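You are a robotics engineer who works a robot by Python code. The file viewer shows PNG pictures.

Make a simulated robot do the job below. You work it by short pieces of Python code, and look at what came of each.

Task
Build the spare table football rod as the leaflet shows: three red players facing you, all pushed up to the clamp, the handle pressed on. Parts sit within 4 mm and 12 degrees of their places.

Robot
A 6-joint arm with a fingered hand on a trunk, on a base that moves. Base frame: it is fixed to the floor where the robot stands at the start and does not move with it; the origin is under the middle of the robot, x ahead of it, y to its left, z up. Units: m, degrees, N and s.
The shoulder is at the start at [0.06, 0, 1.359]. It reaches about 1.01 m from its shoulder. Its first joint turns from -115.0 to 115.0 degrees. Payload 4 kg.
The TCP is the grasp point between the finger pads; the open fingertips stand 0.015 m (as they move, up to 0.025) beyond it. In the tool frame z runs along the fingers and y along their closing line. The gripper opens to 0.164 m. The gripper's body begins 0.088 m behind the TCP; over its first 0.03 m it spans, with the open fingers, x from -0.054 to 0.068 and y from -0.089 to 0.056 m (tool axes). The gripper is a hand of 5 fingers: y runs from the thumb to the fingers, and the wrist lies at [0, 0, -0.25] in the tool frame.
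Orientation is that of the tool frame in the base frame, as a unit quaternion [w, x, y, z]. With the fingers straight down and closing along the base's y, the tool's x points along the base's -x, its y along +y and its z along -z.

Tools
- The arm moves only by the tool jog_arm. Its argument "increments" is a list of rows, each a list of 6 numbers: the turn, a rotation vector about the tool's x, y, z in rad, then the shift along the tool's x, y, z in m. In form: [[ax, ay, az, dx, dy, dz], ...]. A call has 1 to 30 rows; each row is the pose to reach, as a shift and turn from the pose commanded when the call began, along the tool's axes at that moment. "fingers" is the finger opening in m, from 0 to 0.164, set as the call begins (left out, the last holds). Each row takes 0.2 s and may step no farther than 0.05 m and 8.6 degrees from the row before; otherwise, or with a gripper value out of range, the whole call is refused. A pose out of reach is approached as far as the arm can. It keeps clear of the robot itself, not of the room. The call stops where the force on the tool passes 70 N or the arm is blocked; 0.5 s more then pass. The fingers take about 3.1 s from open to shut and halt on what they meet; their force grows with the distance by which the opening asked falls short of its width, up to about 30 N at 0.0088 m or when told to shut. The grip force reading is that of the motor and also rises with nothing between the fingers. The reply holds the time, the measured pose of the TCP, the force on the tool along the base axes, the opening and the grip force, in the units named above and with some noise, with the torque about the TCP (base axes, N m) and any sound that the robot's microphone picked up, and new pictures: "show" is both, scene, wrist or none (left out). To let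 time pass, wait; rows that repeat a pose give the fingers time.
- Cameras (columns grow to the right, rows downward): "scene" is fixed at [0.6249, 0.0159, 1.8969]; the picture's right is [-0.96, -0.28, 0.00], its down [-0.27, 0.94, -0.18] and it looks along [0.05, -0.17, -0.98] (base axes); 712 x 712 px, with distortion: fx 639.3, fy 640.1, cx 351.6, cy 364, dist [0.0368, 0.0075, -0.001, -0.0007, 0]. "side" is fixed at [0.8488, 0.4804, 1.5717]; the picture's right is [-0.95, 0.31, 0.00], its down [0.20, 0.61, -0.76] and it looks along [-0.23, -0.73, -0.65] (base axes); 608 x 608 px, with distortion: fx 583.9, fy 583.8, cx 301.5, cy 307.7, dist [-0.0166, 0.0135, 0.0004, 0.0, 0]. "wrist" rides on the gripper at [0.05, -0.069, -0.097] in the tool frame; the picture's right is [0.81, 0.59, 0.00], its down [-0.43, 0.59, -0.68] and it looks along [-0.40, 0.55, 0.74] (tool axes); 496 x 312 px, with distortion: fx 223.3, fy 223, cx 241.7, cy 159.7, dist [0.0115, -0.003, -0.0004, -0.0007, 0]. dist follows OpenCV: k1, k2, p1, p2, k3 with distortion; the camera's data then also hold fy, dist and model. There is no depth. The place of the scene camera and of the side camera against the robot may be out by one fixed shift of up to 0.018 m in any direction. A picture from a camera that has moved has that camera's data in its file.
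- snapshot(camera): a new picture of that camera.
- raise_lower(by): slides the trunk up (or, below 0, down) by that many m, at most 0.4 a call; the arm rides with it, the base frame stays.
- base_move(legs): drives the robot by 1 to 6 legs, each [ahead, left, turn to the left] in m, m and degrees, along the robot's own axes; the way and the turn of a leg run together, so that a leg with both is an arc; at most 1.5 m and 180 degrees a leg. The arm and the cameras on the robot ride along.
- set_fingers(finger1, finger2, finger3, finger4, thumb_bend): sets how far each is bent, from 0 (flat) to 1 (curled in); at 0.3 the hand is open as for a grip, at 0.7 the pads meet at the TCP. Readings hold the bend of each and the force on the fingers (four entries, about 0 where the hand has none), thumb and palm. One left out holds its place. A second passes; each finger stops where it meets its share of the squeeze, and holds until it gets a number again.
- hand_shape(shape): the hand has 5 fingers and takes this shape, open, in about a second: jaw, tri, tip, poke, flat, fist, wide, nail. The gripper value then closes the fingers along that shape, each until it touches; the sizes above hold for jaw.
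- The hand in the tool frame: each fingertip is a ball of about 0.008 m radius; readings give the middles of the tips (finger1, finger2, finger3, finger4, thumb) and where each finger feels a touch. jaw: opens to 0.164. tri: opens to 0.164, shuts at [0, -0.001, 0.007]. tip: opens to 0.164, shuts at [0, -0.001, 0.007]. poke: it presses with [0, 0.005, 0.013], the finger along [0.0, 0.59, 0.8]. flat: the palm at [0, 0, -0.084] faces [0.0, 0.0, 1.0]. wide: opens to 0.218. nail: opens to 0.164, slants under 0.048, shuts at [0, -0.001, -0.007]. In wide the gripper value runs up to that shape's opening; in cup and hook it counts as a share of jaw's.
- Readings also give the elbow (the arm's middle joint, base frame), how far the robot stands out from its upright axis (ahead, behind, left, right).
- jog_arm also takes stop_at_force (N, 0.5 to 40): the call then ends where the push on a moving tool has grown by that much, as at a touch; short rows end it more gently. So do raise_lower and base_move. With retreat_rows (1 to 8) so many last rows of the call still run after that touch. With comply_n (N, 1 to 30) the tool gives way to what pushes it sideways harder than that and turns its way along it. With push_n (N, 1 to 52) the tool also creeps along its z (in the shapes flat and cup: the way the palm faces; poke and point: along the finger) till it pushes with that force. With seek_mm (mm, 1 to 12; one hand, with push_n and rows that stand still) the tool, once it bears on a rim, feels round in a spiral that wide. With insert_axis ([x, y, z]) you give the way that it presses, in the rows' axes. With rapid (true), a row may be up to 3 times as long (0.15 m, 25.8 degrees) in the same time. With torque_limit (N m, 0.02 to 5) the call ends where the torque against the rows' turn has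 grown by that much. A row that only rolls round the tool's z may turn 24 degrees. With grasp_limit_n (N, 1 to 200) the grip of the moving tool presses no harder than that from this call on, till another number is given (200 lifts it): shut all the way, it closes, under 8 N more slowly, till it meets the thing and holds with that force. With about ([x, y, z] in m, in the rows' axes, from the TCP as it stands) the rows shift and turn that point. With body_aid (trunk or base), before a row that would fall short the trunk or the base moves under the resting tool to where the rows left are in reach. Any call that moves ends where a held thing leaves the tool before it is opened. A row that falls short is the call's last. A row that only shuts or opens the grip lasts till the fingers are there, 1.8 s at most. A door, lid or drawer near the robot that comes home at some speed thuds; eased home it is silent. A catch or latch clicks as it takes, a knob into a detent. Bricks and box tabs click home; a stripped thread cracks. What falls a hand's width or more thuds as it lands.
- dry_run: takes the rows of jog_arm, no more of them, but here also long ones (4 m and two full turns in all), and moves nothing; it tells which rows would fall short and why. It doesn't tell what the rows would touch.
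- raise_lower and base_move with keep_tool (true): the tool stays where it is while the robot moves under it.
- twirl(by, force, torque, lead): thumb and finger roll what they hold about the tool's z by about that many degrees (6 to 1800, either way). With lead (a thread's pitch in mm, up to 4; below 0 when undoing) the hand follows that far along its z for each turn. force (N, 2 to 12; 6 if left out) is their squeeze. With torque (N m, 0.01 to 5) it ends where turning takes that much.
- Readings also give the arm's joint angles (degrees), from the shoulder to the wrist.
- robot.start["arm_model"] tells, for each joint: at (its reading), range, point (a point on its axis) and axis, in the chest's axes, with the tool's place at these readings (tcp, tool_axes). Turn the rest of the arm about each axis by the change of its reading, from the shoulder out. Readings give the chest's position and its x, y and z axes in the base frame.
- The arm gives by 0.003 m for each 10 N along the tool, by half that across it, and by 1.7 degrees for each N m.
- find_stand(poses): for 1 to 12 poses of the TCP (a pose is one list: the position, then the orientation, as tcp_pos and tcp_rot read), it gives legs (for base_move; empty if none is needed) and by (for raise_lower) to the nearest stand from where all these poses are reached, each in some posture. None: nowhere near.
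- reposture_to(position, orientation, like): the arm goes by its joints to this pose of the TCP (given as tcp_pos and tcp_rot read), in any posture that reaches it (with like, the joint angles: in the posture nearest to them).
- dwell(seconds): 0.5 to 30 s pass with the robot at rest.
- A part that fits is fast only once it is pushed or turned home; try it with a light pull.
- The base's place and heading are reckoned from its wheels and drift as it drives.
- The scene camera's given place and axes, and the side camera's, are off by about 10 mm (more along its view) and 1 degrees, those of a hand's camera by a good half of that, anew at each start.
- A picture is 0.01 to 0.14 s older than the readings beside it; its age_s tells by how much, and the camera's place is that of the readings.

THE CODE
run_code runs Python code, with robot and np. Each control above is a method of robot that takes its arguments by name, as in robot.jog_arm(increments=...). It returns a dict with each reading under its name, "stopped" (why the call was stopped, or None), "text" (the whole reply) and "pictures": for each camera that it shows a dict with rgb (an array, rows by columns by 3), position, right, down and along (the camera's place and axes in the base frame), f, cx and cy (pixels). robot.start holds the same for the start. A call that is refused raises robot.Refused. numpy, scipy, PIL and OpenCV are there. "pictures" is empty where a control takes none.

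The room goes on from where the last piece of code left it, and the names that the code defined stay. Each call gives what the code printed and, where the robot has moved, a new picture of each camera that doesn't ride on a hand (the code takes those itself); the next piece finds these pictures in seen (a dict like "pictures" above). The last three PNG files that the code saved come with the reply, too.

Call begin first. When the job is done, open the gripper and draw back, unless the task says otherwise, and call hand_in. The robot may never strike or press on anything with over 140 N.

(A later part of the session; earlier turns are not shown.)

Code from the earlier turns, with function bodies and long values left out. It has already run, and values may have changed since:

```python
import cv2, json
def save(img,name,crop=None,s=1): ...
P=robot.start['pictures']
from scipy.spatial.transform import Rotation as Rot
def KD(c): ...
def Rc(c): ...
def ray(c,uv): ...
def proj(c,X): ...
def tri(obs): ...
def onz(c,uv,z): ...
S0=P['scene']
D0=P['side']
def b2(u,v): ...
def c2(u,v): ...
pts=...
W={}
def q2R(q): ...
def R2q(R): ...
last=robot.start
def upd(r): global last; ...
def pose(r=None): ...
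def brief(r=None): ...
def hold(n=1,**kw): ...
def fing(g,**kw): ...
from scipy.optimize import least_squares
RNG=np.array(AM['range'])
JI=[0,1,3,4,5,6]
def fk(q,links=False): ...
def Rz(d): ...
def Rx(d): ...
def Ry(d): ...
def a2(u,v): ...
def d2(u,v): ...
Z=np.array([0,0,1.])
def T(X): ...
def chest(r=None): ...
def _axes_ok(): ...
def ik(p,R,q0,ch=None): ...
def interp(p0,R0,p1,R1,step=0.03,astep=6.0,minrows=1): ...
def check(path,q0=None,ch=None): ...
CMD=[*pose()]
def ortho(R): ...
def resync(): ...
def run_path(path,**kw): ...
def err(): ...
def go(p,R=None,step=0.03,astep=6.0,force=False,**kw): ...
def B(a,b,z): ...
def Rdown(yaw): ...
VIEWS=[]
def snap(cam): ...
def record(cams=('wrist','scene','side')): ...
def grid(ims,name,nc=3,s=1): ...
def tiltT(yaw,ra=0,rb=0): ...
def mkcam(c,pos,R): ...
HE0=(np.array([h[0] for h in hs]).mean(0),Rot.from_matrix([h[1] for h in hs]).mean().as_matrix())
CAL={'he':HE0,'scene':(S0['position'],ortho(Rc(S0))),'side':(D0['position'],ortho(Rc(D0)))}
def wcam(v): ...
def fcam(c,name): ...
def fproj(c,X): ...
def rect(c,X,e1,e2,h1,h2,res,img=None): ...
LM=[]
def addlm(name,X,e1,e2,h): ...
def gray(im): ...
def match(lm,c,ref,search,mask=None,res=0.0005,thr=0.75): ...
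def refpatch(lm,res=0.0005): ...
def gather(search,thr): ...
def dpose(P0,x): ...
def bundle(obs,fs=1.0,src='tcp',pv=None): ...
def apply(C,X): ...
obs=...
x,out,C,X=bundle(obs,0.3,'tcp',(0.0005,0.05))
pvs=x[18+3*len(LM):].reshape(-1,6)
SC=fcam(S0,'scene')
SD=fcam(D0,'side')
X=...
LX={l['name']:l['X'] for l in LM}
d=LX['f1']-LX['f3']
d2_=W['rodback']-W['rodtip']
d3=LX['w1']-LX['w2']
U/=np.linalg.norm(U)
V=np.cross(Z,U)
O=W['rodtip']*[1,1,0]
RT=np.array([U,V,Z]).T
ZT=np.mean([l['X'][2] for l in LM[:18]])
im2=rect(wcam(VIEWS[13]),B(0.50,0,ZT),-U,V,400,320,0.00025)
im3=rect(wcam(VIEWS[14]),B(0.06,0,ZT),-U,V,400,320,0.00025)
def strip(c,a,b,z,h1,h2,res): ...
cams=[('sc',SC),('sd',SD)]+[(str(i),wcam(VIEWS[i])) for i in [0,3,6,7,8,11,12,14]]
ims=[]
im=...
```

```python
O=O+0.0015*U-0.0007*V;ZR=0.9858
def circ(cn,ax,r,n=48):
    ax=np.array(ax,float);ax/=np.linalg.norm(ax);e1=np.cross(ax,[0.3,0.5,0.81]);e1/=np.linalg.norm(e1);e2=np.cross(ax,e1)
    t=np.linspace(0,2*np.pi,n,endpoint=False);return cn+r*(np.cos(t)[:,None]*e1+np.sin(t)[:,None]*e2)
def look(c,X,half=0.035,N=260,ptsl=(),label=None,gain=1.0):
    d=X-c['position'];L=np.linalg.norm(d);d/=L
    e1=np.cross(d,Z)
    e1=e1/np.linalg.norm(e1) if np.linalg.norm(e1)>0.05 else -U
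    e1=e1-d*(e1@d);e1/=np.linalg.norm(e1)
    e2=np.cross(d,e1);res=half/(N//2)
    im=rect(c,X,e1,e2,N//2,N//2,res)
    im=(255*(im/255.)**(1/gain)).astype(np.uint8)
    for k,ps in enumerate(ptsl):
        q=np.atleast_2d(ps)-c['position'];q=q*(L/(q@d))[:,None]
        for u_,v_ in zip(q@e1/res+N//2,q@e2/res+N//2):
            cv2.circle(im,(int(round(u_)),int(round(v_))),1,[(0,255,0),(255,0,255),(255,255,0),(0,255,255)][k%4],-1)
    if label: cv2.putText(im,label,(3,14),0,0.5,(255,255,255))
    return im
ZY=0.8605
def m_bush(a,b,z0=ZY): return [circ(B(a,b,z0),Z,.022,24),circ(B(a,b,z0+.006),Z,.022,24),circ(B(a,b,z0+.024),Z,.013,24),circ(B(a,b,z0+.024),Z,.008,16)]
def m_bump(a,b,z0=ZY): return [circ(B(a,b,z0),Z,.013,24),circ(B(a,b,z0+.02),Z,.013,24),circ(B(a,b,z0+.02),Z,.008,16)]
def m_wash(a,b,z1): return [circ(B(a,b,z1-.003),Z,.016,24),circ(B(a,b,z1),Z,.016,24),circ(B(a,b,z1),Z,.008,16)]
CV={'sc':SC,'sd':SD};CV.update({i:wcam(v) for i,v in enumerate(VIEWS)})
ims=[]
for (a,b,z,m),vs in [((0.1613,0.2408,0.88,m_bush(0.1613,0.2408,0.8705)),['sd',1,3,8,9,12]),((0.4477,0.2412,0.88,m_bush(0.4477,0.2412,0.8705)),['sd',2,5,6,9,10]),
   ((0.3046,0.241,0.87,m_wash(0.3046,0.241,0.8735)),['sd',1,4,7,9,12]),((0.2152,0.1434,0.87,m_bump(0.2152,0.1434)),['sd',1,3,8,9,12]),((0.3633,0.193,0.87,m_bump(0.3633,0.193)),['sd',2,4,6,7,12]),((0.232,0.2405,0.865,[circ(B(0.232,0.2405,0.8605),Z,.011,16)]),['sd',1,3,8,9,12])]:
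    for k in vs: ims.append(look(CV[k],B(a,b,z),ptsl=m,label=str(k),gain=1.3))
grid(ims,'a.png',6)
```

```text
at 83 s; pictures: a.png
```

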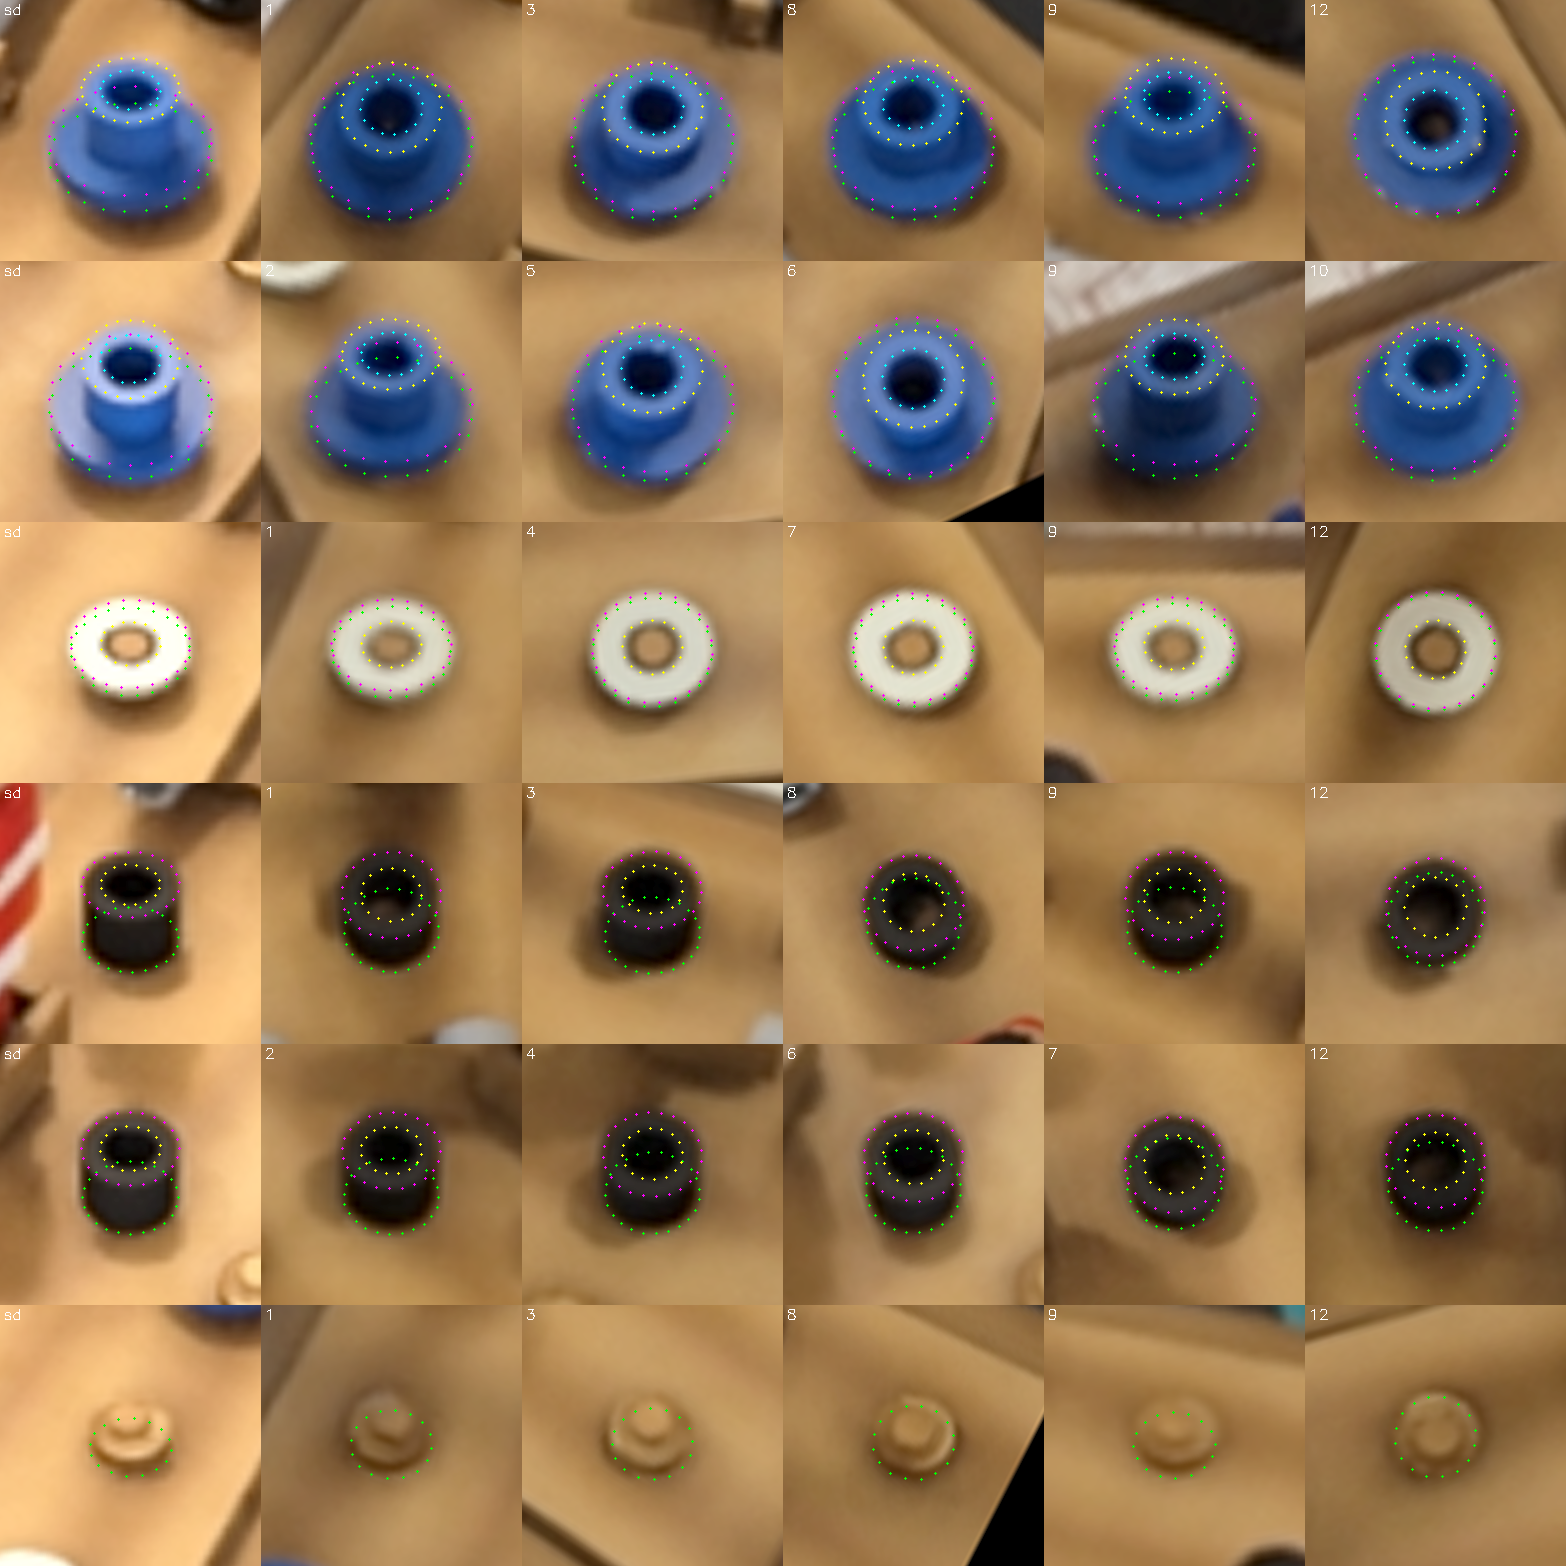

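```python
def g2(u,v,tile): return ((u+.5)/1.6-.5-496*(tile%2),(v+.5)/1.6-.5-312*(tile//2))
# tub front corners seen in views 7, 8
for n,obs_ in {'tubBR':[(CV[7],g2(1078,379,1)),(CV[8],g2(262,863,2))],'legfoot':[(CV[8],g2(281,783,2)),(CV[11],g2(1070,1377,5))],'sinktop':[(CV[7],g2(1203,455,1)),(SD,(450,122))]}.items():
    X,e=tri(obs_);print(n,T(X),e)
for n,(c,uv) in {'shelfleg':(CV[9],g2(968,725,3)),'basket':(CV[9],g2(910,725,3)),'shelfleg0':(mkcam(P['wrist'],P['wrist']['position'],Rc(P['wrist'])),(348,153)),'basket0':(P['wrist'],(345,176)),'tableleg':(SD,(384,518)),'white':(SD,(553,362)),'chair':(CV[0],g2(517,388,0))}.items():
    print(n,T(onz(c,uv,0)))
print('base',T([0,0,0]),'heading',-np.degrees(np.arctan2(U[1],U[0])))
def Raxial(roll):  # tool z along +a; roll 0: camera straight above the axis
    az=np.radians(306);up=np.array([np.cos(az),np.sin(az),0]);ez=np.array([0,0,1.])
    Mt=np.array([ez,np.cross(up,ez),up]).T   # tool coords of (a,b,z)
    return RT@Rx(roll)@Mt.T
print(np.linalg.det(Raxial(0)),Raxial(0)@np.array([0.05,-0.069,0]))
def chT(a,b,z): return (B(a,b,z),np.eye(3))
for (a,b) in [(-0.50,0.63),(-0.50,0.55),(-0.46,0.55),(-0.46,0.63),(-0.5,0.45)]:
  for zs in [1.05,1.12,1.2]:
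    ch=chT(a,b,zs);q0=ik(B(-0.1,0.05,1.08),Rdown(-144),[30,40,0,90,0,50,-20],ch)[0]
    out=[]
    for at in [-0.06,-0.02,0.04]:
        q,we,wm_,wj=check(interp(B(-0.1,0.05,1.08),Rdown(-54),B(at,0,ZR),Raxial(0),0.05,15),ik(B(-0.1,0.05,1.08),Rdown(-54),q0,ch)[0],ch);out.append((round(wm_,1)))
    print(a,b,zs,out,q.round(0))
```

```text
tubBR [-0.9177  0.5456  0.5029] [0.00037327885726405624, 0.0003732788572639765]
legfoot [-0.4101  0.3579  0.5599] [0.014991755225891693, 0.014991755225891835]
sinktop [-0.8442  0.0434  0.8268] [0.018376575849413664, 0.01837657584941357]
shelfleg [0.734  1.2506 0.    ]
basket [0.962  1.3606 0.    ]
shelfleg0 [0.7566 1.2538 0.    ]
basket0 [0.9996 1.3634 0.    ]
tableleg [-0.0128  0.2658  0.    ]
white [-0.9108  0.5573 -0.    ]
chair [2.3663 1.1692 0.    ]
base [-0.0691  0.7137  0.    ] heading -42.38800670508273
0.9999999999999997 [-0.0001  0.0001  0.0852]
-0.5 0.63 1.05 [-96.0, -93.7, -90.6] [  25.   55.    0.   77. -255.   73.   10.]
-0.5 0.63 1.12 [-95.2, -92.7, -89.3] [  25.   62.    0.   74. -253.   75.    6.]
-0.5 0.63 1.2 [-94.6, -91.9, -88.4] [  25.   73.    0.   67. -252.   76.    2.]
-0.5 0.55 1.05 [-93.0, -89.8, -85.7] [  22.   45.    0.   95. -250.   74.    1.]
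-0.5 0.55 1.12 [-92.1, -88.7, -84.3] [  22.   54.    0.   92. -248.   76.   -5.]
-0.5 0.55 1.2 [-91.4, -87.9, -83.2] [  22.   64.    0.   86. -247.   78.   -9.]
-0.46 0.55 1.05 [-96.4, -93.0, -88.4] [  26.   43.    0.   99. -252.   77.   -0.]
-0.46 0.55 1.12 [-95.7, -92.1, -87.2] [  26.   52.    0.   96. -251.   79.   -6.]
-0.46 0.55 1.2 [-95.2, -91.4, -86.3] [  26.   63.    0.   90. -250.   80.  -11.]
-0.46 0.63 1.05 [-2.0, -0.2, -92.6] [  28.   53.    0.   81. -257.   76.    9.]
-0.46 0.63 1.12 [-98.0, -95.2, -91.5] [  28.   60.    0.   78. -255.   77.    4.]
-0.46 0.63 1.2 [-97.6, -94.6, -90.6] [  28.   71.    0.   71. -255.   78.    0.]
-0.5 0.45 1.05 [-88.4, -84.2, -78.8] [  17.   36.    0.  113. -243.   75.   -9.]
-0.5 0.45 1.12 [-87.4, -83.1, -77.3] [  17.   46.    0.  111. -241.   78.  -15.]
-0.5 0.45 1.2 [-86.9, -82.3, -76.3] [  17.   57.    0.  105. -240.   81.  -21.]
at 83 s; pictures: none, as the robot has not moved
```

```python
q_z=np.zeros(7);_,R_z,L_z=fk(q_z,True);print(np.array(L_z),R_z)
SH=L_z[1];e_=L_z[2]-L_z[1];w_=L_z[4]-L_z[2]
L1=np.hypot(e_[0],e_[2]);A1=np.arctan2(e_[0],e_[2]);L2=np.hypot(w_[0],w_[2]);A2=np.arctan2(w_[0],w_[2])
def aik(p,R,ch=None,j7=None):
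    cp,cR=ch or chest();pl=cR.T@(p-cp);Rl=cR.T@R
    w=pl-0.25*Rl[:,2]-SH;j1=-np.degrees(np.arctan2(w[1],w[0]));h=np.hypot(w[0],w[1]);D=np.linalg.norm(w)
    if D>L1+L2-1e-4: return None,-99
    g=np.arctan2(h,w[2]);al=np.arccos((L1**2+D*D-L2**2)/(2*L1*D));be=np.arccos((L2**2+D*D-L1**2)/(2*L2*D))
    j2=np.degrees(g-al-A1);j4=np.degrees(g+be-A2)-j2
    Rw=(Rz(-j1)@Ry(j2+j4)).T@Rl@R_z.T
    a,b,c=Rot.from_matrix(Rw).as_euler('ZYZ',degrees=True)
    q=np.array([j1,j2,0,j4,a*S5,b,c*S7])
    if j7 is not None: q[6]+=360*np.round((j7-q[6])/360)
    return q,float(min(min(q[i]-RNG[i][0],RNG[i][1]-q[i]) for i in JI))
S5=S7=1
for v in [VIEWS[0],VIEWS[10],VIEWS[11]]:
    print(aik(v['p'],v['R'],chest(v['r'])),v['r']['joint angles'])
for (a,b) in [(-0.50,0.63),(-0.50,0.55),(-0.46,0.55),(-0.5,0.45)]:
  for zs in [1.05,1.12,1.2]:
    ch=chT(a,b,zs)
    print(a,b,zs,[aik(B(at,0,ZR),Raxial(0),ch)[0].round(0) for at in [-0.06,0.04]],aik(B(-0.2,0.1,1.05),Rdown(-54),ch)[0].round(0))
```

```text
[[ 0.0594  0.0005 -0.0996]
 [ 0.0593  0.0006  0.0004]
 [ 0.0981  0.0007  0.3531]
 [ 0.0591  0.0007  0.4825]
 [ 0.059   0.0009  0.7573]
 [ 0.0589  0.0008  0.8273]] [[-0.0002 -1.     -0.0005]
 [ 1.     -0.0002  0.0003]
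 [-0.0003 -0.0005  1.    ]]
(array([  42.9206,   26.8648,    0.    ,  104.2517,    0.183 ,   48.9906, -122.6127]), 32.00938340407216) [43.1, 26.5, 0.0, 104.7, 0.2, 48.8, -122.7]
(array([ 13.504 ,  39.9289,   0.    ,  85.5557, -11.9697,  42.658 , 161.1978]), 10.802241551856952) [13.5, 39.9, 0.0, 85.5, -12.1, 42.8, 161.3]
(array([37.2901, 40.2855,  0.    , 87.5664, 25.6571, 51.8   , 47.4391]), 29.200008178123987) [37.4, 40.1, 0.0, 87.8, 25.7, 51.8, 47.3]
-0.5 0.63 1.05 [array([ 34.,  50.,   0.,  85., 100.,  80.,   8.]), array([ 25.,  55.,   0.,  77., 105.,  73.,  10.])] [ 20.  19.   0.  86.  -0.  74. -98.]
-0.5 0.63 1.12 [array([ 34.,  58.,   0.,  82., 101.,  81.,   3.]), array([ 25.,  62.,   0.,  74., 107.,  75.,   6.])] [ 20.  22.   0.  92.  -0.  65. -98.]
-0.5 0.63 1.2 [array([ 34.,  69.,   0.,  76., 101.,  82.,  -1.]), array([ 25.,  73.,   0.,  67., 108.,  76.,   2.])] [ 20.  27.   0.  97.  -0.  56. -98.]
-0.5 0.55 1.05 [array([ 32.,  41.,   0., 103., 103.,  81.,  -1.]), array([ 22.,  45.,   0.,  95., 110.,  74.,   1.])] [ 16.   8.   0. 101.  -0.  71. -94.]
-0.5 0.55 1.12 [array([ 32.,  50.,   0., 100., 104.,  82.,  -7.]), array([ 22.,  54.,   0.,  92., 112.,  76.,  -5.])] [ 16.  12.   0. 107.  -0.  62. -94.]
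-0.5 0.55 1.2 [array([ 32.,  61.,   0.,  94., 105.,  83., -12.]), array([ 22.,  64.,   0.,  86., 113.,  78.,  -9.])] [ 16.  18.   0. 111.  -0.  51. -94.]
-0.46 0.55 1.05 [array([ 36.,  40.,   0., 105., 100.,  83.,  -2.]), array([ 26.,  43.,   0.,  99., 108.,  77.,  -0.])] [ 20.   5.   0. 104.  -0.  70. -98.]
-0.46 0.55 1.12 [array([ 36.,  49.,   0., 102., 100.,  84.,  -8.]), array([ 26.,  52.,   0.,  96., 109.,  79.,  -6.])] [ 20.   9.   0. 110.  -0.  61. -98.]
-0.46 0.55 1.2 [array([ 36.,  60.,   0.,  96., 101.,  85., -13.]), array([ 26.,  63.,   0.,  90., 110.,  80., -11.])] [ 20.  15.   0. 115.  -0.  50. -98.]
-0.5 0.45 1.05 [array([ 28.,  32.,   0., 121., 108.,  81., -11.]), array([ 17.,  36.,   0., 113., 117.,  75.,  -9.])] [  8.  -5.   0. 115.  -0.  69. -87.]
-0.5 0.45 1.12 [array([ 28.,  42.,   0., 119., 109.,  84., -18.]), array([ 17.,  46.,   0., 111., 119.,  78., -15.])] [  8.  -1.   0. 121.  -0.  59. -87.]
-0.5 0.45 1.2 [array([ 28.,  55.,   0., 113., 109.,  86., -24.]), array([ 17.,  57.,   0., 105., 120.,  81., -21.])] [  8.   7.   0. 126.  -0.  47. -87.]
at 83 s; pictures: none, as the robot has not moved
```

```python
G=[np.eye(3),np.zeros(3)]   # world <- odometry
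def pose(r=None):
    r=r or last
    return G[0]@np.array(r['tcp_pos'])+G[1],G[0]@q2R(r['tcp_rot'])
def chest(r=None):
    r=r or last
    return G[0]@np.array(r['chest position'])+G[1],G[0]@np.array(r['chest axes']).T
def tips(r=None):
    r=r or last;p,R=pose(r);return np.array(r['fingertips'])@R.T+p
def Fw(r=None):
    r=r or last;return RT.T@G[0]@np.array(r['ft_force'])
def Mw(r=None):
    r=r or last;return RT.T@G[0]@np.array(r['moment'])
def baseT(r=None):
    r=r or last;x,y,h=r['robot x, y, heading'];p=G[0]@np.array([x,y,0])+G[1];d=RT.T@G[0]@Rz(h)[:,0]
    return np.r_[T(p)[:2],np.degrees(np.arctan2(d[1],d[0]))]
def brief(r=None):
    r=r or last
    print('t',r['time_s'],'T',T(pose(r)[0]),'F',Fw(r).round(1),'M',Mw(r).round(2),'gap',r['finger_gap'],'grip',r['grip_force'],'ff',r['finger forces'],'stop',r['stopped'])
for l in LM: l['ref']=refpatch(l)
LMS=[l for l in LM if l['name'] not in('w1','w2')]
def view(settle=0.6):
    if settle: upd(robot.dwell(seconds=settle))
    p,R=pose();return {'r':last,'p':p,'R':R,'wrist':snap('wrist')}
def locate(vs,search=0.01,update=True,thr=0.82,verbose=True):
    ob=[]
    for v in vs:
        c=wcam(v);o=[]
        for l in LMS:
            m=match(l,c,l['ref'],search,thr=thr)
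            if m: o.append((l['X'],m[0]))
        ob.append(o)
    if sum(map(len,ob))<4: print('too few landmarks',list(map(len,ob)));return None
    c0=vs[0]['p']*[1,1,0]
    def pr(x,k):
        v=vs[k];Rg=Rz(np.degrees(x[2]));p=Rg@(v['p']-c0)+c0+[x[0],x[1],0]
        return dpose((p,Rg@v['R']),x[3+6*k:9+6*k])
    def f(x,raw=False):
        out=[]
        for k,(v,o) in enumerate(zip(vs,ob)):
            if not o: continue
            p,R=pr(x,k);c=mkcam(v['wrist'],p+R@CAL['he'][0],R@CAL['he'][1])
            out.append((fproj(c,np.array([a for a,b in o]))-np.array([b for a,b in o])).ravel())
        if raw: return np.concatenate(out)
        return np.concatenate(out+[x[:3]/[.03,.03,.03]*0.15,x[3:]/np.tile([.0007]*3+[np.radians(.08)]*3,len(vs))*0.15])
    x=np.zeros(3+6*len(vs))
    for loss,fs in [('soft_l1',1.0),('cauchy',0.3)]: x=least_squares(f,x,loss=loss,f_scale=fs,x_scale=0.001).x
    e=np.linalg.norm(f(x,True).reshape(-1,2),axis=1)
    if verbose: print('loc n',list(map(len,ob)),'inl',(e<0.5).sum(),'med',np.median(e).round(2),'shift T mm',(RT.T@[x[0],x[1],0]*1e3)[:2].round(1),'deg',np.degrees(x[2]).round(2),'pv mm',(x[3:].reshape(-1,6)[:,:3]@RT*1e3).round(1).tolist())
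    new=[pr(x,k) for k in range(len(vs))]
    for v,(p,R) in zip(vs,new): v['p'],v['R']=p,R
    if update:
        Rg=Rz(np.degrees(x[2]));t=c0+[x[0],x[1],0]-Rg@c0
        G[0],G[1]=Rg@G[0],Rg@G[1]+t;CMD[0],CMD[1]=Rg@CMD[0]+t,Rg@CMD[1]
    return x
for i in range(5):
    v=view(0.5);print(T(v['p']),(v['wrist']['position']-v['p']-v['R']@HE0[0]).round(4),last['chest position']);locate([v],update=False)
```

```text
[0.1162 0.1028 1.1195] [-0.0005  0.0007 -0.0012] [0.0015, -0.0001, 1.3592]
loc n [25] inl 25 med 0.05 shift T mm [ 1.3 -0.1] deg 0.0 pv mm [[0.0, -0.0, -0.1]]
[0.1162 0.1028 1.1195] [-0.0005  0.0007 -0.0012] [0.0015, -0.0001, 1.3592]
loc n [25] inl 25 med 0.05 shift T mm [ 1.3 -0. ] deg -0.0 pv mm [[0.0, -0.0, -0.1]]
[0.1162 0.1028 1.1195] [-0.0005  0.0007 -0.0012] [0.0015, -0.0001, 1.3592]
loc n [25] inl 25 med 0.05 shift T mm [ 1.3 -0.1] deg -0.0 pv mm [[0.0, -0.0, -0.1]]
[0.1162 0.1028 1.1195] [-0.0005  0.0007 -0.0012] [0.0015, -0.0001, 1.3592]
loc n [25] inl 25 med 0.05 shift T mm [ 1.3 -0.1] deg -0.0 pv mm [[0.0, -0.0, -0.1]]
[0.1162 0.1028 1.1195] [-0.0005  0.0007 -0.0012] [0.0015, -0.0001, 1.3592]
loc n [25] inl 25 med 0.06 shift T mm [ 1.3 -0.1] deg -0.0 pv mm [[0.0, -0.0, -0.1]]
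at 85 s; pictures: scene, side
```

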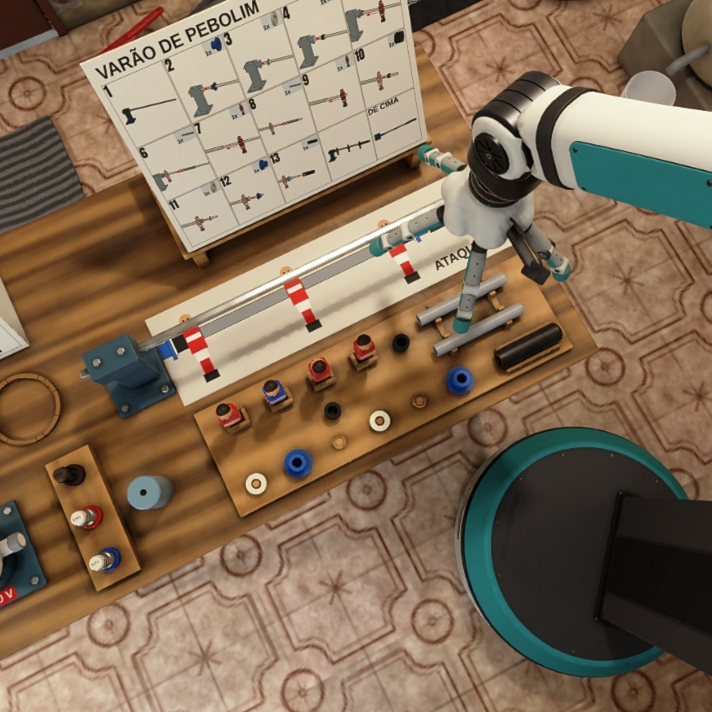

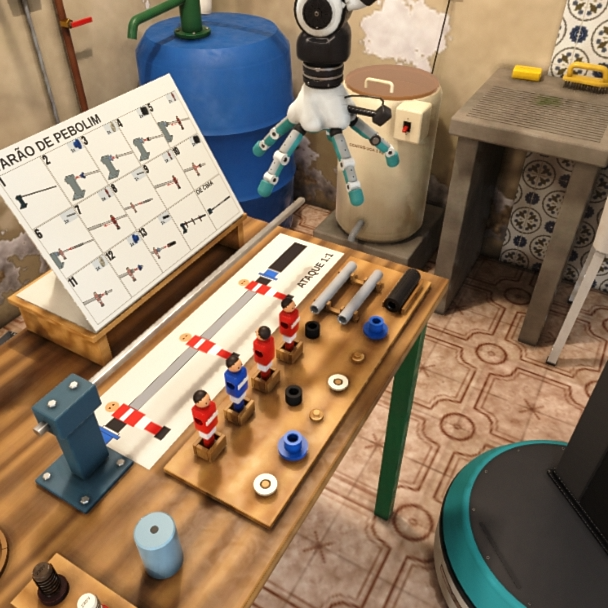

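```python
def seg(p,q,n=10): return np.linspace(p,q,n)
def boxpts(c,R,h,n=8):
    out=[]
    for ax in range(3):
        o=[i for i in range(3) if i!=ax]
        for s1 in(-1,1):
            for s2 in(-1,1):
                p=np.zeros(3);p[o[0]]=s1*h[o[0]];p[o[1]]=s2*h[o[1]];q=p.copy();p[ax]=-h[ax];q[ax]=h[ax]
                out.append(seg(p,q,n))
    return np.vstack(out)@R.T+c
def m_player(c,R=None,th=0.012):
    R=RT if R is None else R
    return [boxpts(c+R@[0,0,-0.0025],R,[0.014,th,0.0225],7),np.vstack([circ(c+s*0.014*R[:,0],R[:,0],0.008,16) for s in(-1,1)]),np.vstack([circ(c+0.032*R[:,2],R[:,k],0.011,16) for k in range(3)]),boxpts(c+R@[0,0,-0.072],R,[0.012,0.008,0.007],4)]
PL={'p1':(0.5035,0.1335),'p2':(0.3545,0.1345),'p3':(0.280,0.1345)}
ims=[]
for k,vs in [('p1',['sd','sc',4,5,6,13]),('p2',['sd',2,4,5,7,9]),('p3',['sd',1,2,4,6,14])]:
    c=B(*PL[k],0.9395)
    for j in vs: ims.append(look(CV[j],c+[0,0,-0.01],0.06,260,m_player(c),label=k+' '+str(j),gain=1.3))
grid(ims,'a.png',6)
ims=[]
for k,vs in [('p1',['sd','sc',4,5,6,13]),('p2',['sd',2,4,5,7,9]),('p3',['sd',1,2,4,6,14])]:
    c=B(*PL[k],0.9395)
    for j in vs: ims.append(look(CV[j],c+[0,0,-0.01],0.06,260,label=k+' '+str(j),gain=1.3))
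grid(ims,'b.png',6)
def m_tube(a0,b,z,L=0.156,r=0.0105): return [circ(B(a0,b,z),U,r,20),circ(B(a0-L,b,z),U,r,20),circ(B(a0,b,z),U,0.008,16)]
ims=[]
for (a0,b,z,L,r) in [(0.1742,0.1257,0.8815,0.156,0.0105),(0.1737,0.1818,0.8815,0.156,0.0105),(0.092,0.2415,0.879,0.11,0.016)]:
    for j in ['sd','sc',0,3,4,12]: ims.append(look(CV[j],B(a0-L/2,b,z),0.09,260,m_tube(a0,b,z,L,r),label=str(j),gain=1.5))
grid(ims,'c.png',6)
```

```text
at 85 s; pictures: a.png, b.png, c.png
```

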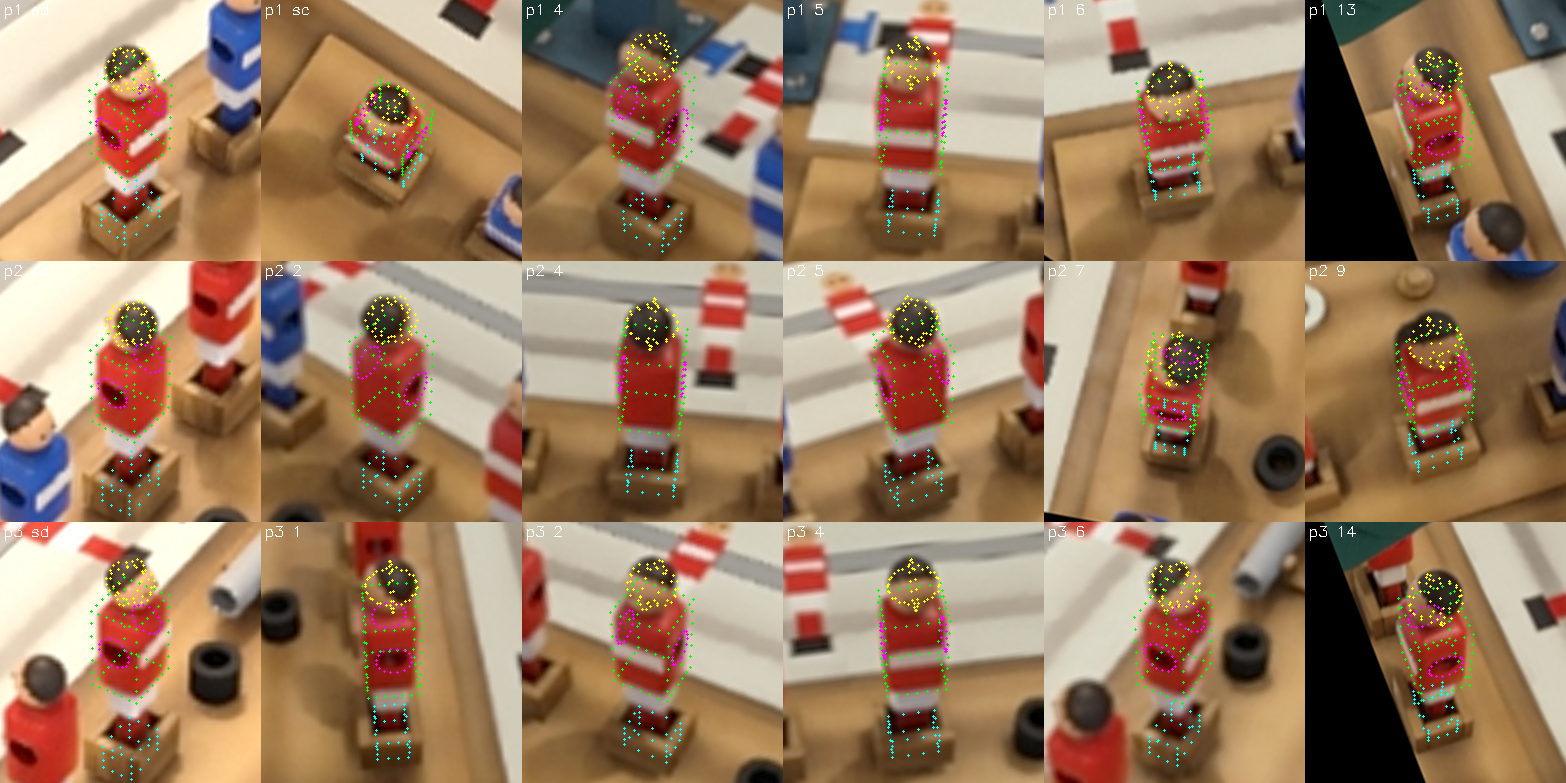

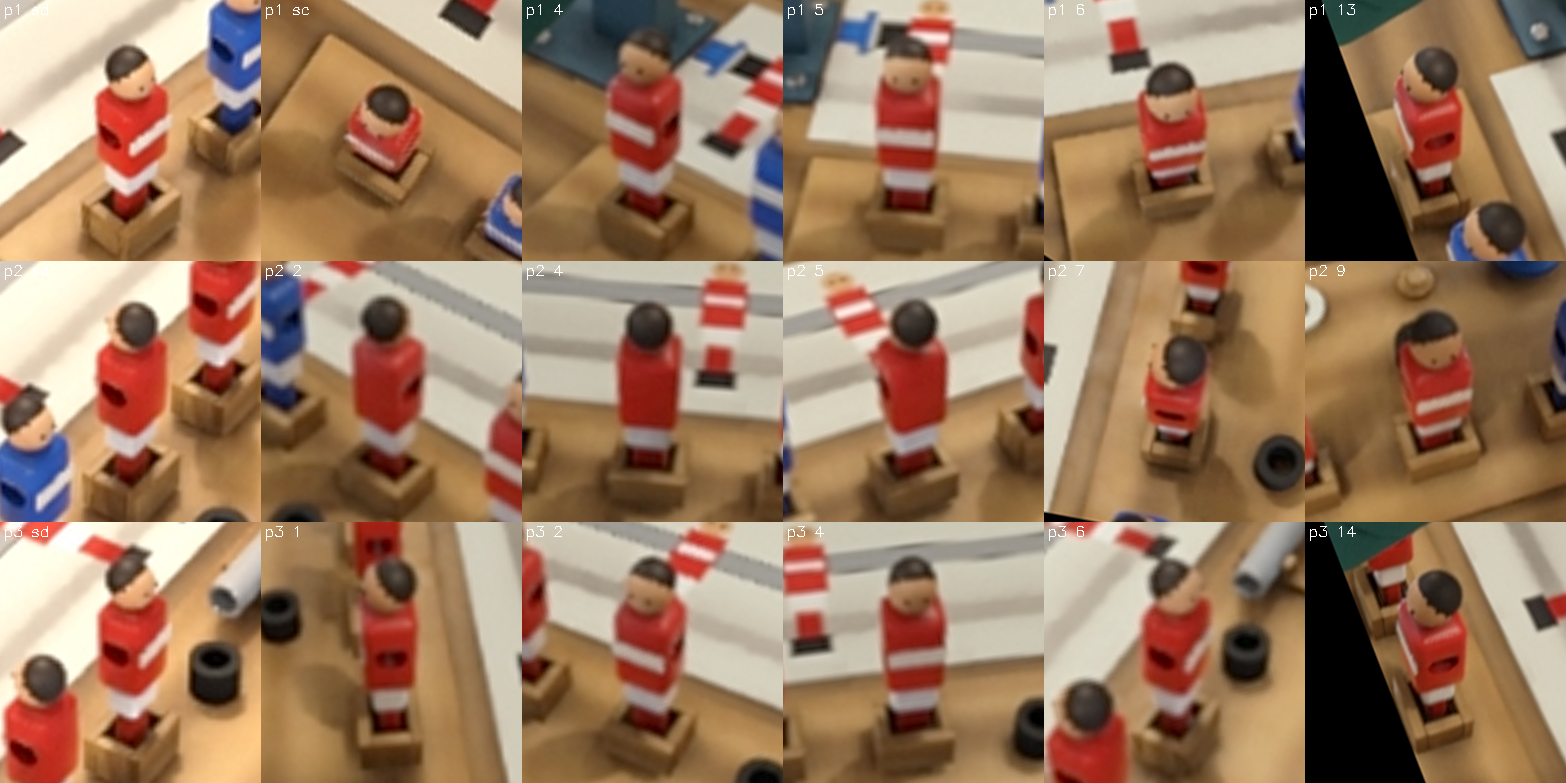

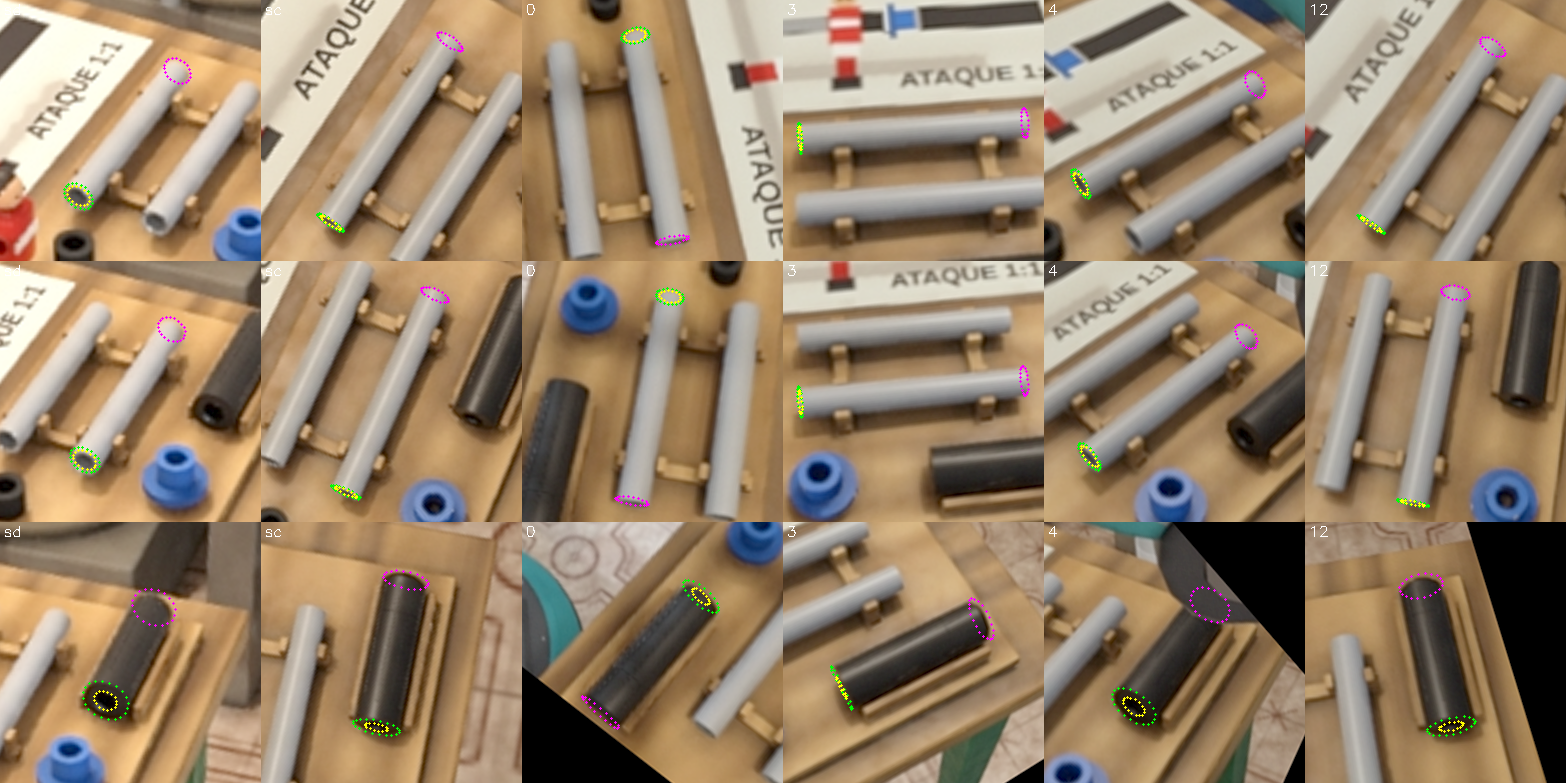

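```python
def check(path,q0=None,ch=None):
    q=np.array(last['joint angles'] if q0 is None else q0,float);wm=99;we=0;wj=0
    for p,R in path:
        q2,m=aik(p,R,ch,q[6])
        if q2 is None: return q,1,-99,0
        wj=max(wj,np.abs(q2-q).max());q=q2;wm=min(wm,m)
    return q,we,wm,wj
def drive(a,b,h=None,**kw):
    cur=baseT();h=cur[2] if h is None else h
    legs=[]
    dh=h-cur[2];d=np.array([a-cur[0],b-cur[1],0])
    if abs(dh)>0.7: legs.append([0,0,float(dh)]);hh=h
    else: hh=cur[2]
    dl=Rz(-hh)@d
    if np.linalg.norm(d)>0.003: legs.append([float(dl[0]),float(dl[1]),0])
    r=upd(robot.base_move(legs=legs,**kw));resync()
    print('base',baseT().round(3),'stopped',r['stopped'],'stands',r['stands out']);return r
go(B(0.32,0.45,1.17),Rdown(-100));brief()
drive(0.22,0.64,-110);brief()
r=upd(robot.raise_lower(by=-0.14,keep_tool=True));resync();brief();print(r['joint angles'],T(chest()[0]))
v=view();locate([v],0.03);v=view(0);locate([v],0.006)
save(v['wrist']['rgb'],'a.png',None,2)
```

```text
t 89.2 T [0.3213 0.4488 1.1704] F [-0.1  0.1  0.2] M [ 0.01 -0.02  0.02] gap 0.217 grip 0.2 ff [0.0, 0.1, 0.0, 0.1, 0.0, 0.1] stop None
base [   0.217    0.641 -111.188] stopped None stands [0.598, 0.344, 0.308, 0.314]
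t 94.8 T [0.1089 0.1809 1.1705] F [-0.3 -0.3 -0.8] M [-0.02  0.01  0.02] gap 0.217 grip 0.0 ff [0.0, 0.1, 0.0, 0.0, 0.0, 0.0] stop None
t 97.5 T [0.1085 0.182  1.1712] F [ 0.6  0.2 -0.5] M [0.01 0.04 0.01] gap 0.217 grip 0.1 ff [0.0, 0.1, 0.0, 0.1, 0.0, 0.0] stop None
[-9.3, -0.6, 0.0, 117.9, 0.1, 62.9, -23.0] [0.2147 0.6393 1.2192]
loc n [21] inl 20 med 0.06 shift T mm [ 9.2 -0.4] deg 0.62 pv mm [[0.0, -0.0, 0.2]]
loc n [21] inl 20 med 0.05 shift T mm [-0.1 -0. ] deg 0.01 pv mm [[-0.0, -0.0, 0.2]]
at 98 s; pictures: scene, side, a.png
```

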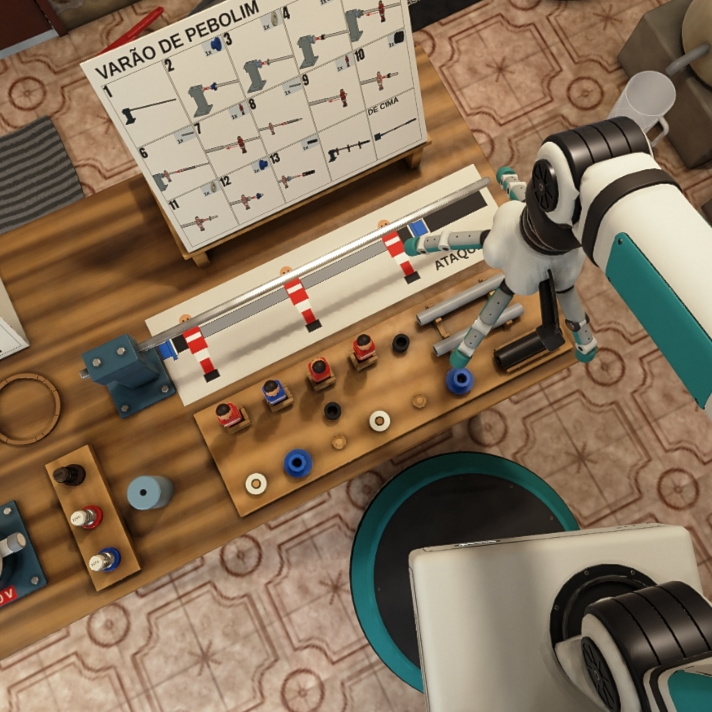

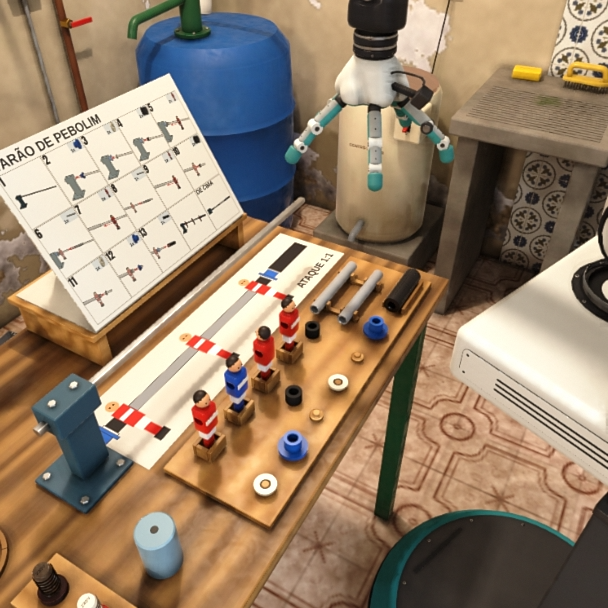

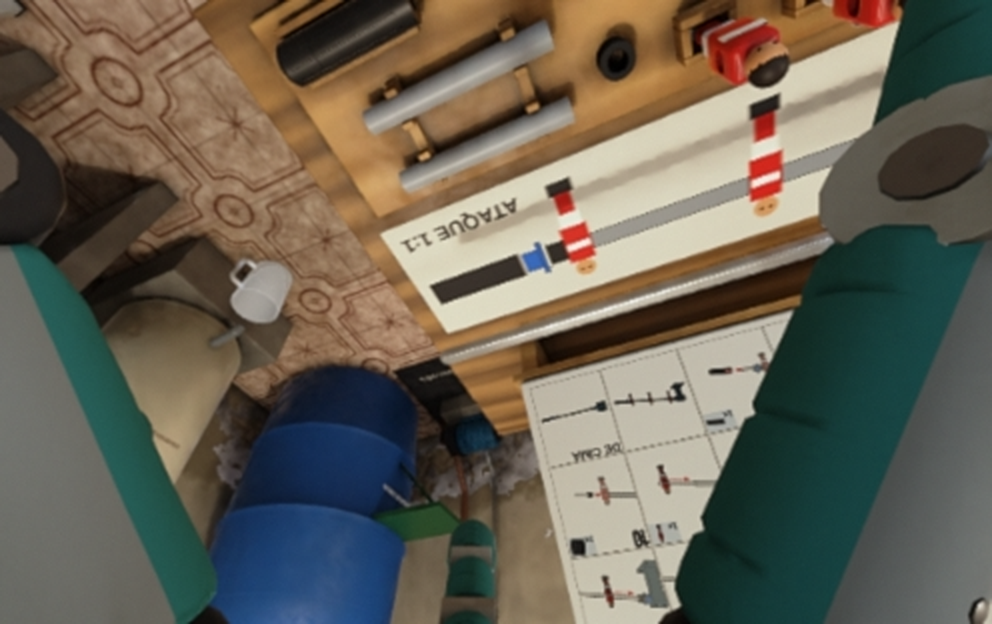

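```python
def goc(p,R=None,tol=0.0008,n=2,**kw):
    p=np.array(p,float);R=CMD[1] if R is None else R
    r=go(p,R,**kw)
    for i in range(n):
        if r['stopped']: return r
        pm,Rm=pose()
        if np.linalg.norm(pm-p)<tol and np.degrees(Rot.from_matrix(Rm.T@R).magnitude())<0.3: break
        resync();r=go(p,R)
    return r
go(B(0.35,0.25,1.12),Rdown(-170));v=view();locate([v])
go(B(0.448,0.241,1.04),Rdown(-190));v=view();locate([v])
upd(robot.hand_shape(shape='jaw'));fing(0.048)
goc(B(0.448,0.241,0.93),Rdown(-190));brief()
v=view();c=wcam(v)
def over(c,ptsl,s=2,gain=1.0):
    im=cv2.resize(c['rgb'],None,fx=s,fy=s,interpolation=cv2.INTER_CUBIC)
    im=(255*(im/255.)**(1/gain)).astype(np.uint8)
    for k,ps in enumerate(ptsl):
        for u_,v_ in fproj(c,np.atleast_2d(ps)):
            if abs(u_)<5000: cv2.circle(im,(int(round((u_+.5)*s-.5)),int(round((v_+.5)*s-.5))),1,[(0,255,0),(255,0,255),(255,255,0),(0,255,255)][k%4],-1)
    return im
def m_tips(c,r=None): return np.vstack([circ(t,t-c['position'],0.008,20) for t in tips(r)])
save(over(c,m_bush(0.448,0.241,0.869)+[m_tips(c)],3),'a.png')
print(np.array(last['fingertips']))
```

```text
loc n [29] inl 27 med 0.08 shift T mm [-0.6  0.5] deg 0.34 pv mm [[-0.0, 0.0, 0.4]]
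loc n [12] inl 11 med 0.14 shift T mm [-0.4 -0.6] deg -0.22 pv mm [[-0.0, -0.0, -0.1]]
t 109.9 T [0.4466 0.2433 0.9318] F [ 0.1 -0.6  0.7] M [-0.01 -0.   -0.02] gap 0.0473 grip 0.1 ff [0.0, 0.0, 0.0, 0.1, 0.0, 0.0] stop None
[[ 0.031  -0.0104  0.0063]
 [ 0.0186  0.0261  0.0067]
 [-0.0191  0.0261  0.0057]
 [-0.0296 -0.0093  0.0072]
 [-0.0002 -0.0316  0.0073]]
at 111 s; pictures: scene, side, a.png
```

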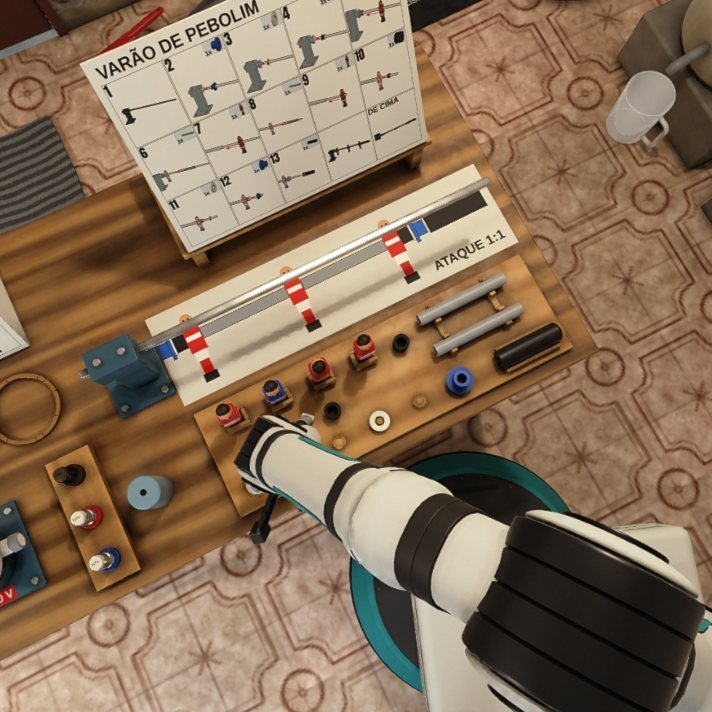

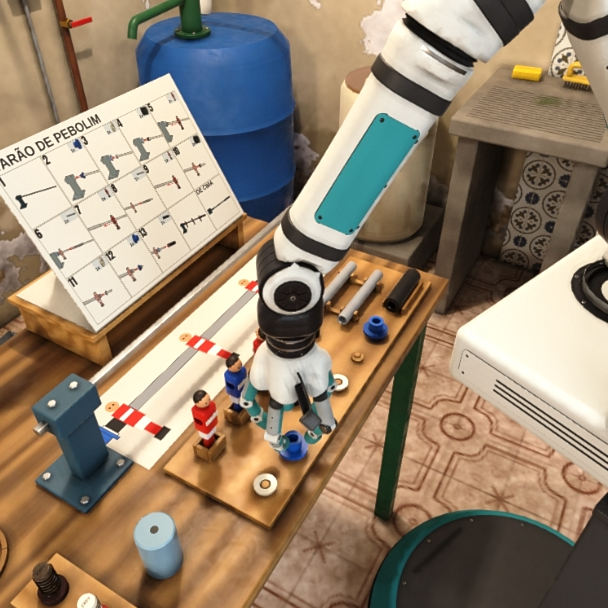

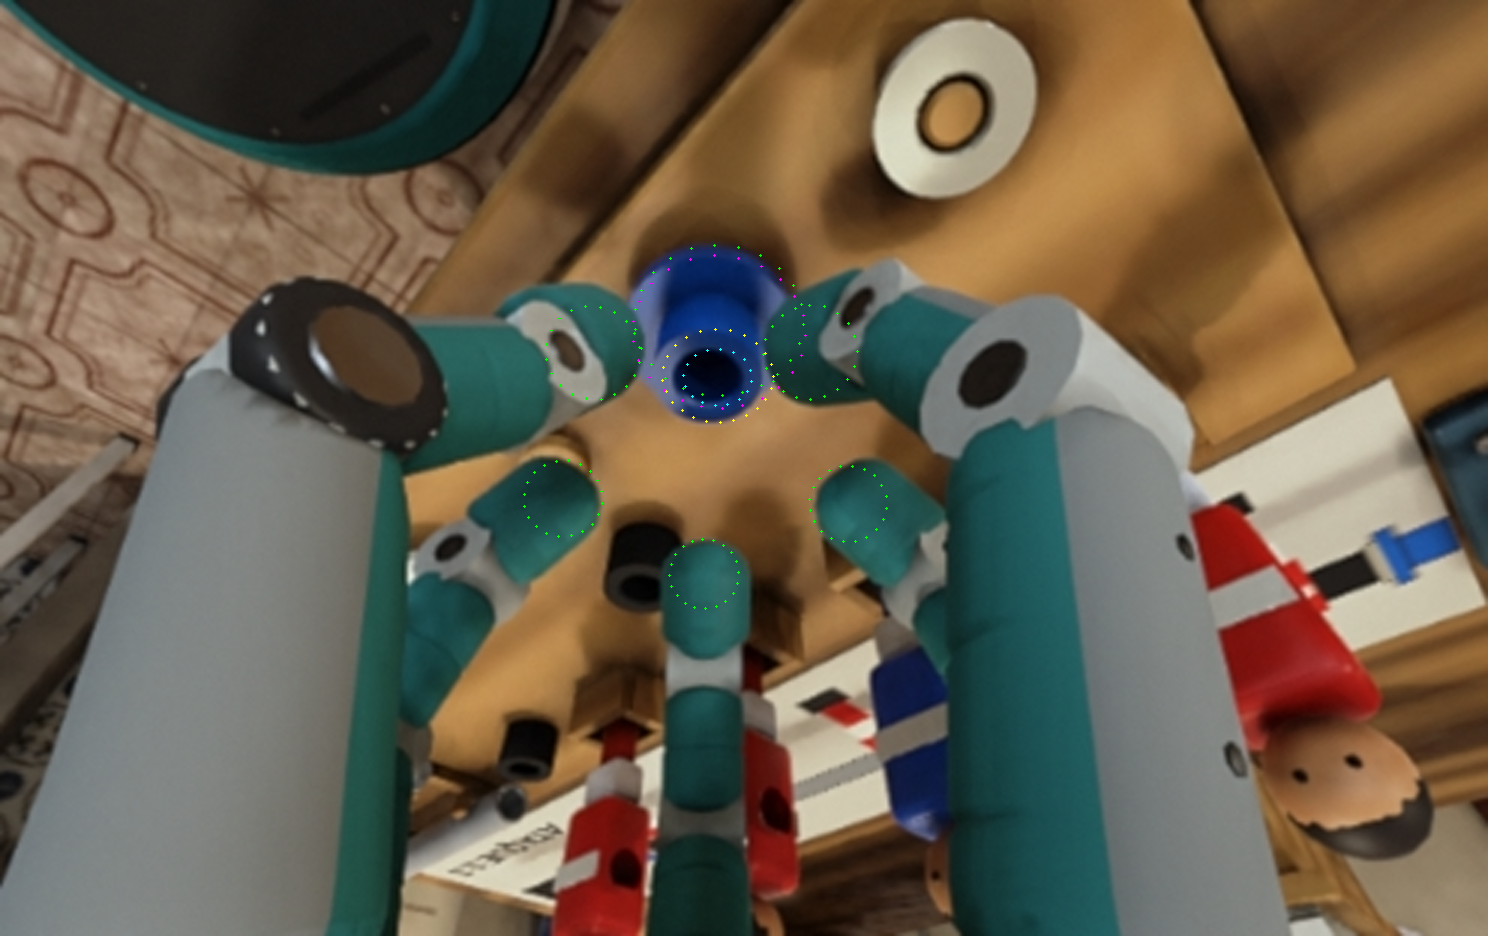

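```python
W1=[l for l in LM if l['name']=='w1'][0]
def vis_off(v,l=W1):
    c=wcam(v);m=match(l,c,l['ref'],0.008,thr=0.6);X=onz(c,m[0],l['X'][2]);return RT.T@(l['X']-X)
def rep(tag):
    v=view(0);pc=G[0]@v['wrist']['position']+G[1]-v['R']@HE0[0]
    print(tag,'cmd',(T(CMD[0])*1e3).round(1),'tcp',(T(v['p'])*1e3).round(1),'cam',(T(pc)*1e3).round(1),'vis',((T(v['p'])+vis_off(v))*1e3).round(1)[:2],'chest',(T(chest()[0])*1e3).round(1),last['joint angles'])
resync();rep('0')
for i in range(4): go(CMD[0]-0.001*V);rep('-b')
for i in range(4): go(CMD[0]+0.001*V);rep('+b')
for i in range(3): go(CMD[0]+0.001*U);rep('+a')
for i in range(3): go(CMD[0]-0.001*U);rep('-a')
for i in range(3): go(CMD[0]-0.001*Z);rep('-z')
for i in range(3): go(CMD[0]+0.001*Z);rep('+z')
upd(robot.dwell(seconds=2));rep('dwell')
```

```text
Traceback (most recent call last):
  File "code21", line 8, in <module>
    resync();rep('0')
             ~~~^^^^^
  File "code21", line 7, in rep
    print(tag,'cmd',(T(CMD[0])*1e3).round(1),'tcp',(T(v['p'])*1e3).round(1),'cam',(T(pc)*1e3).round(1),'vis',((T(v['p'])+vis_off(v))*1e3).round(1)[:2],'chest',(T(chest()[0])*1e3).round(1),last['joint angles'])
                                                                                                                         ~~~~~~~^^^
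  File "code21", line 4, in vis_off
    c=wcam(v);m=match(l,c,l['ref'],0.008,thr=0.6);X=onz(c,m[0],l['X'][2]);return RT.T@(l['X']-X)
                                                          ~^^^
TypeError: 'NoneType' object is not subscriptable
at 111 s; pictures: none, as the robot has not moved
```

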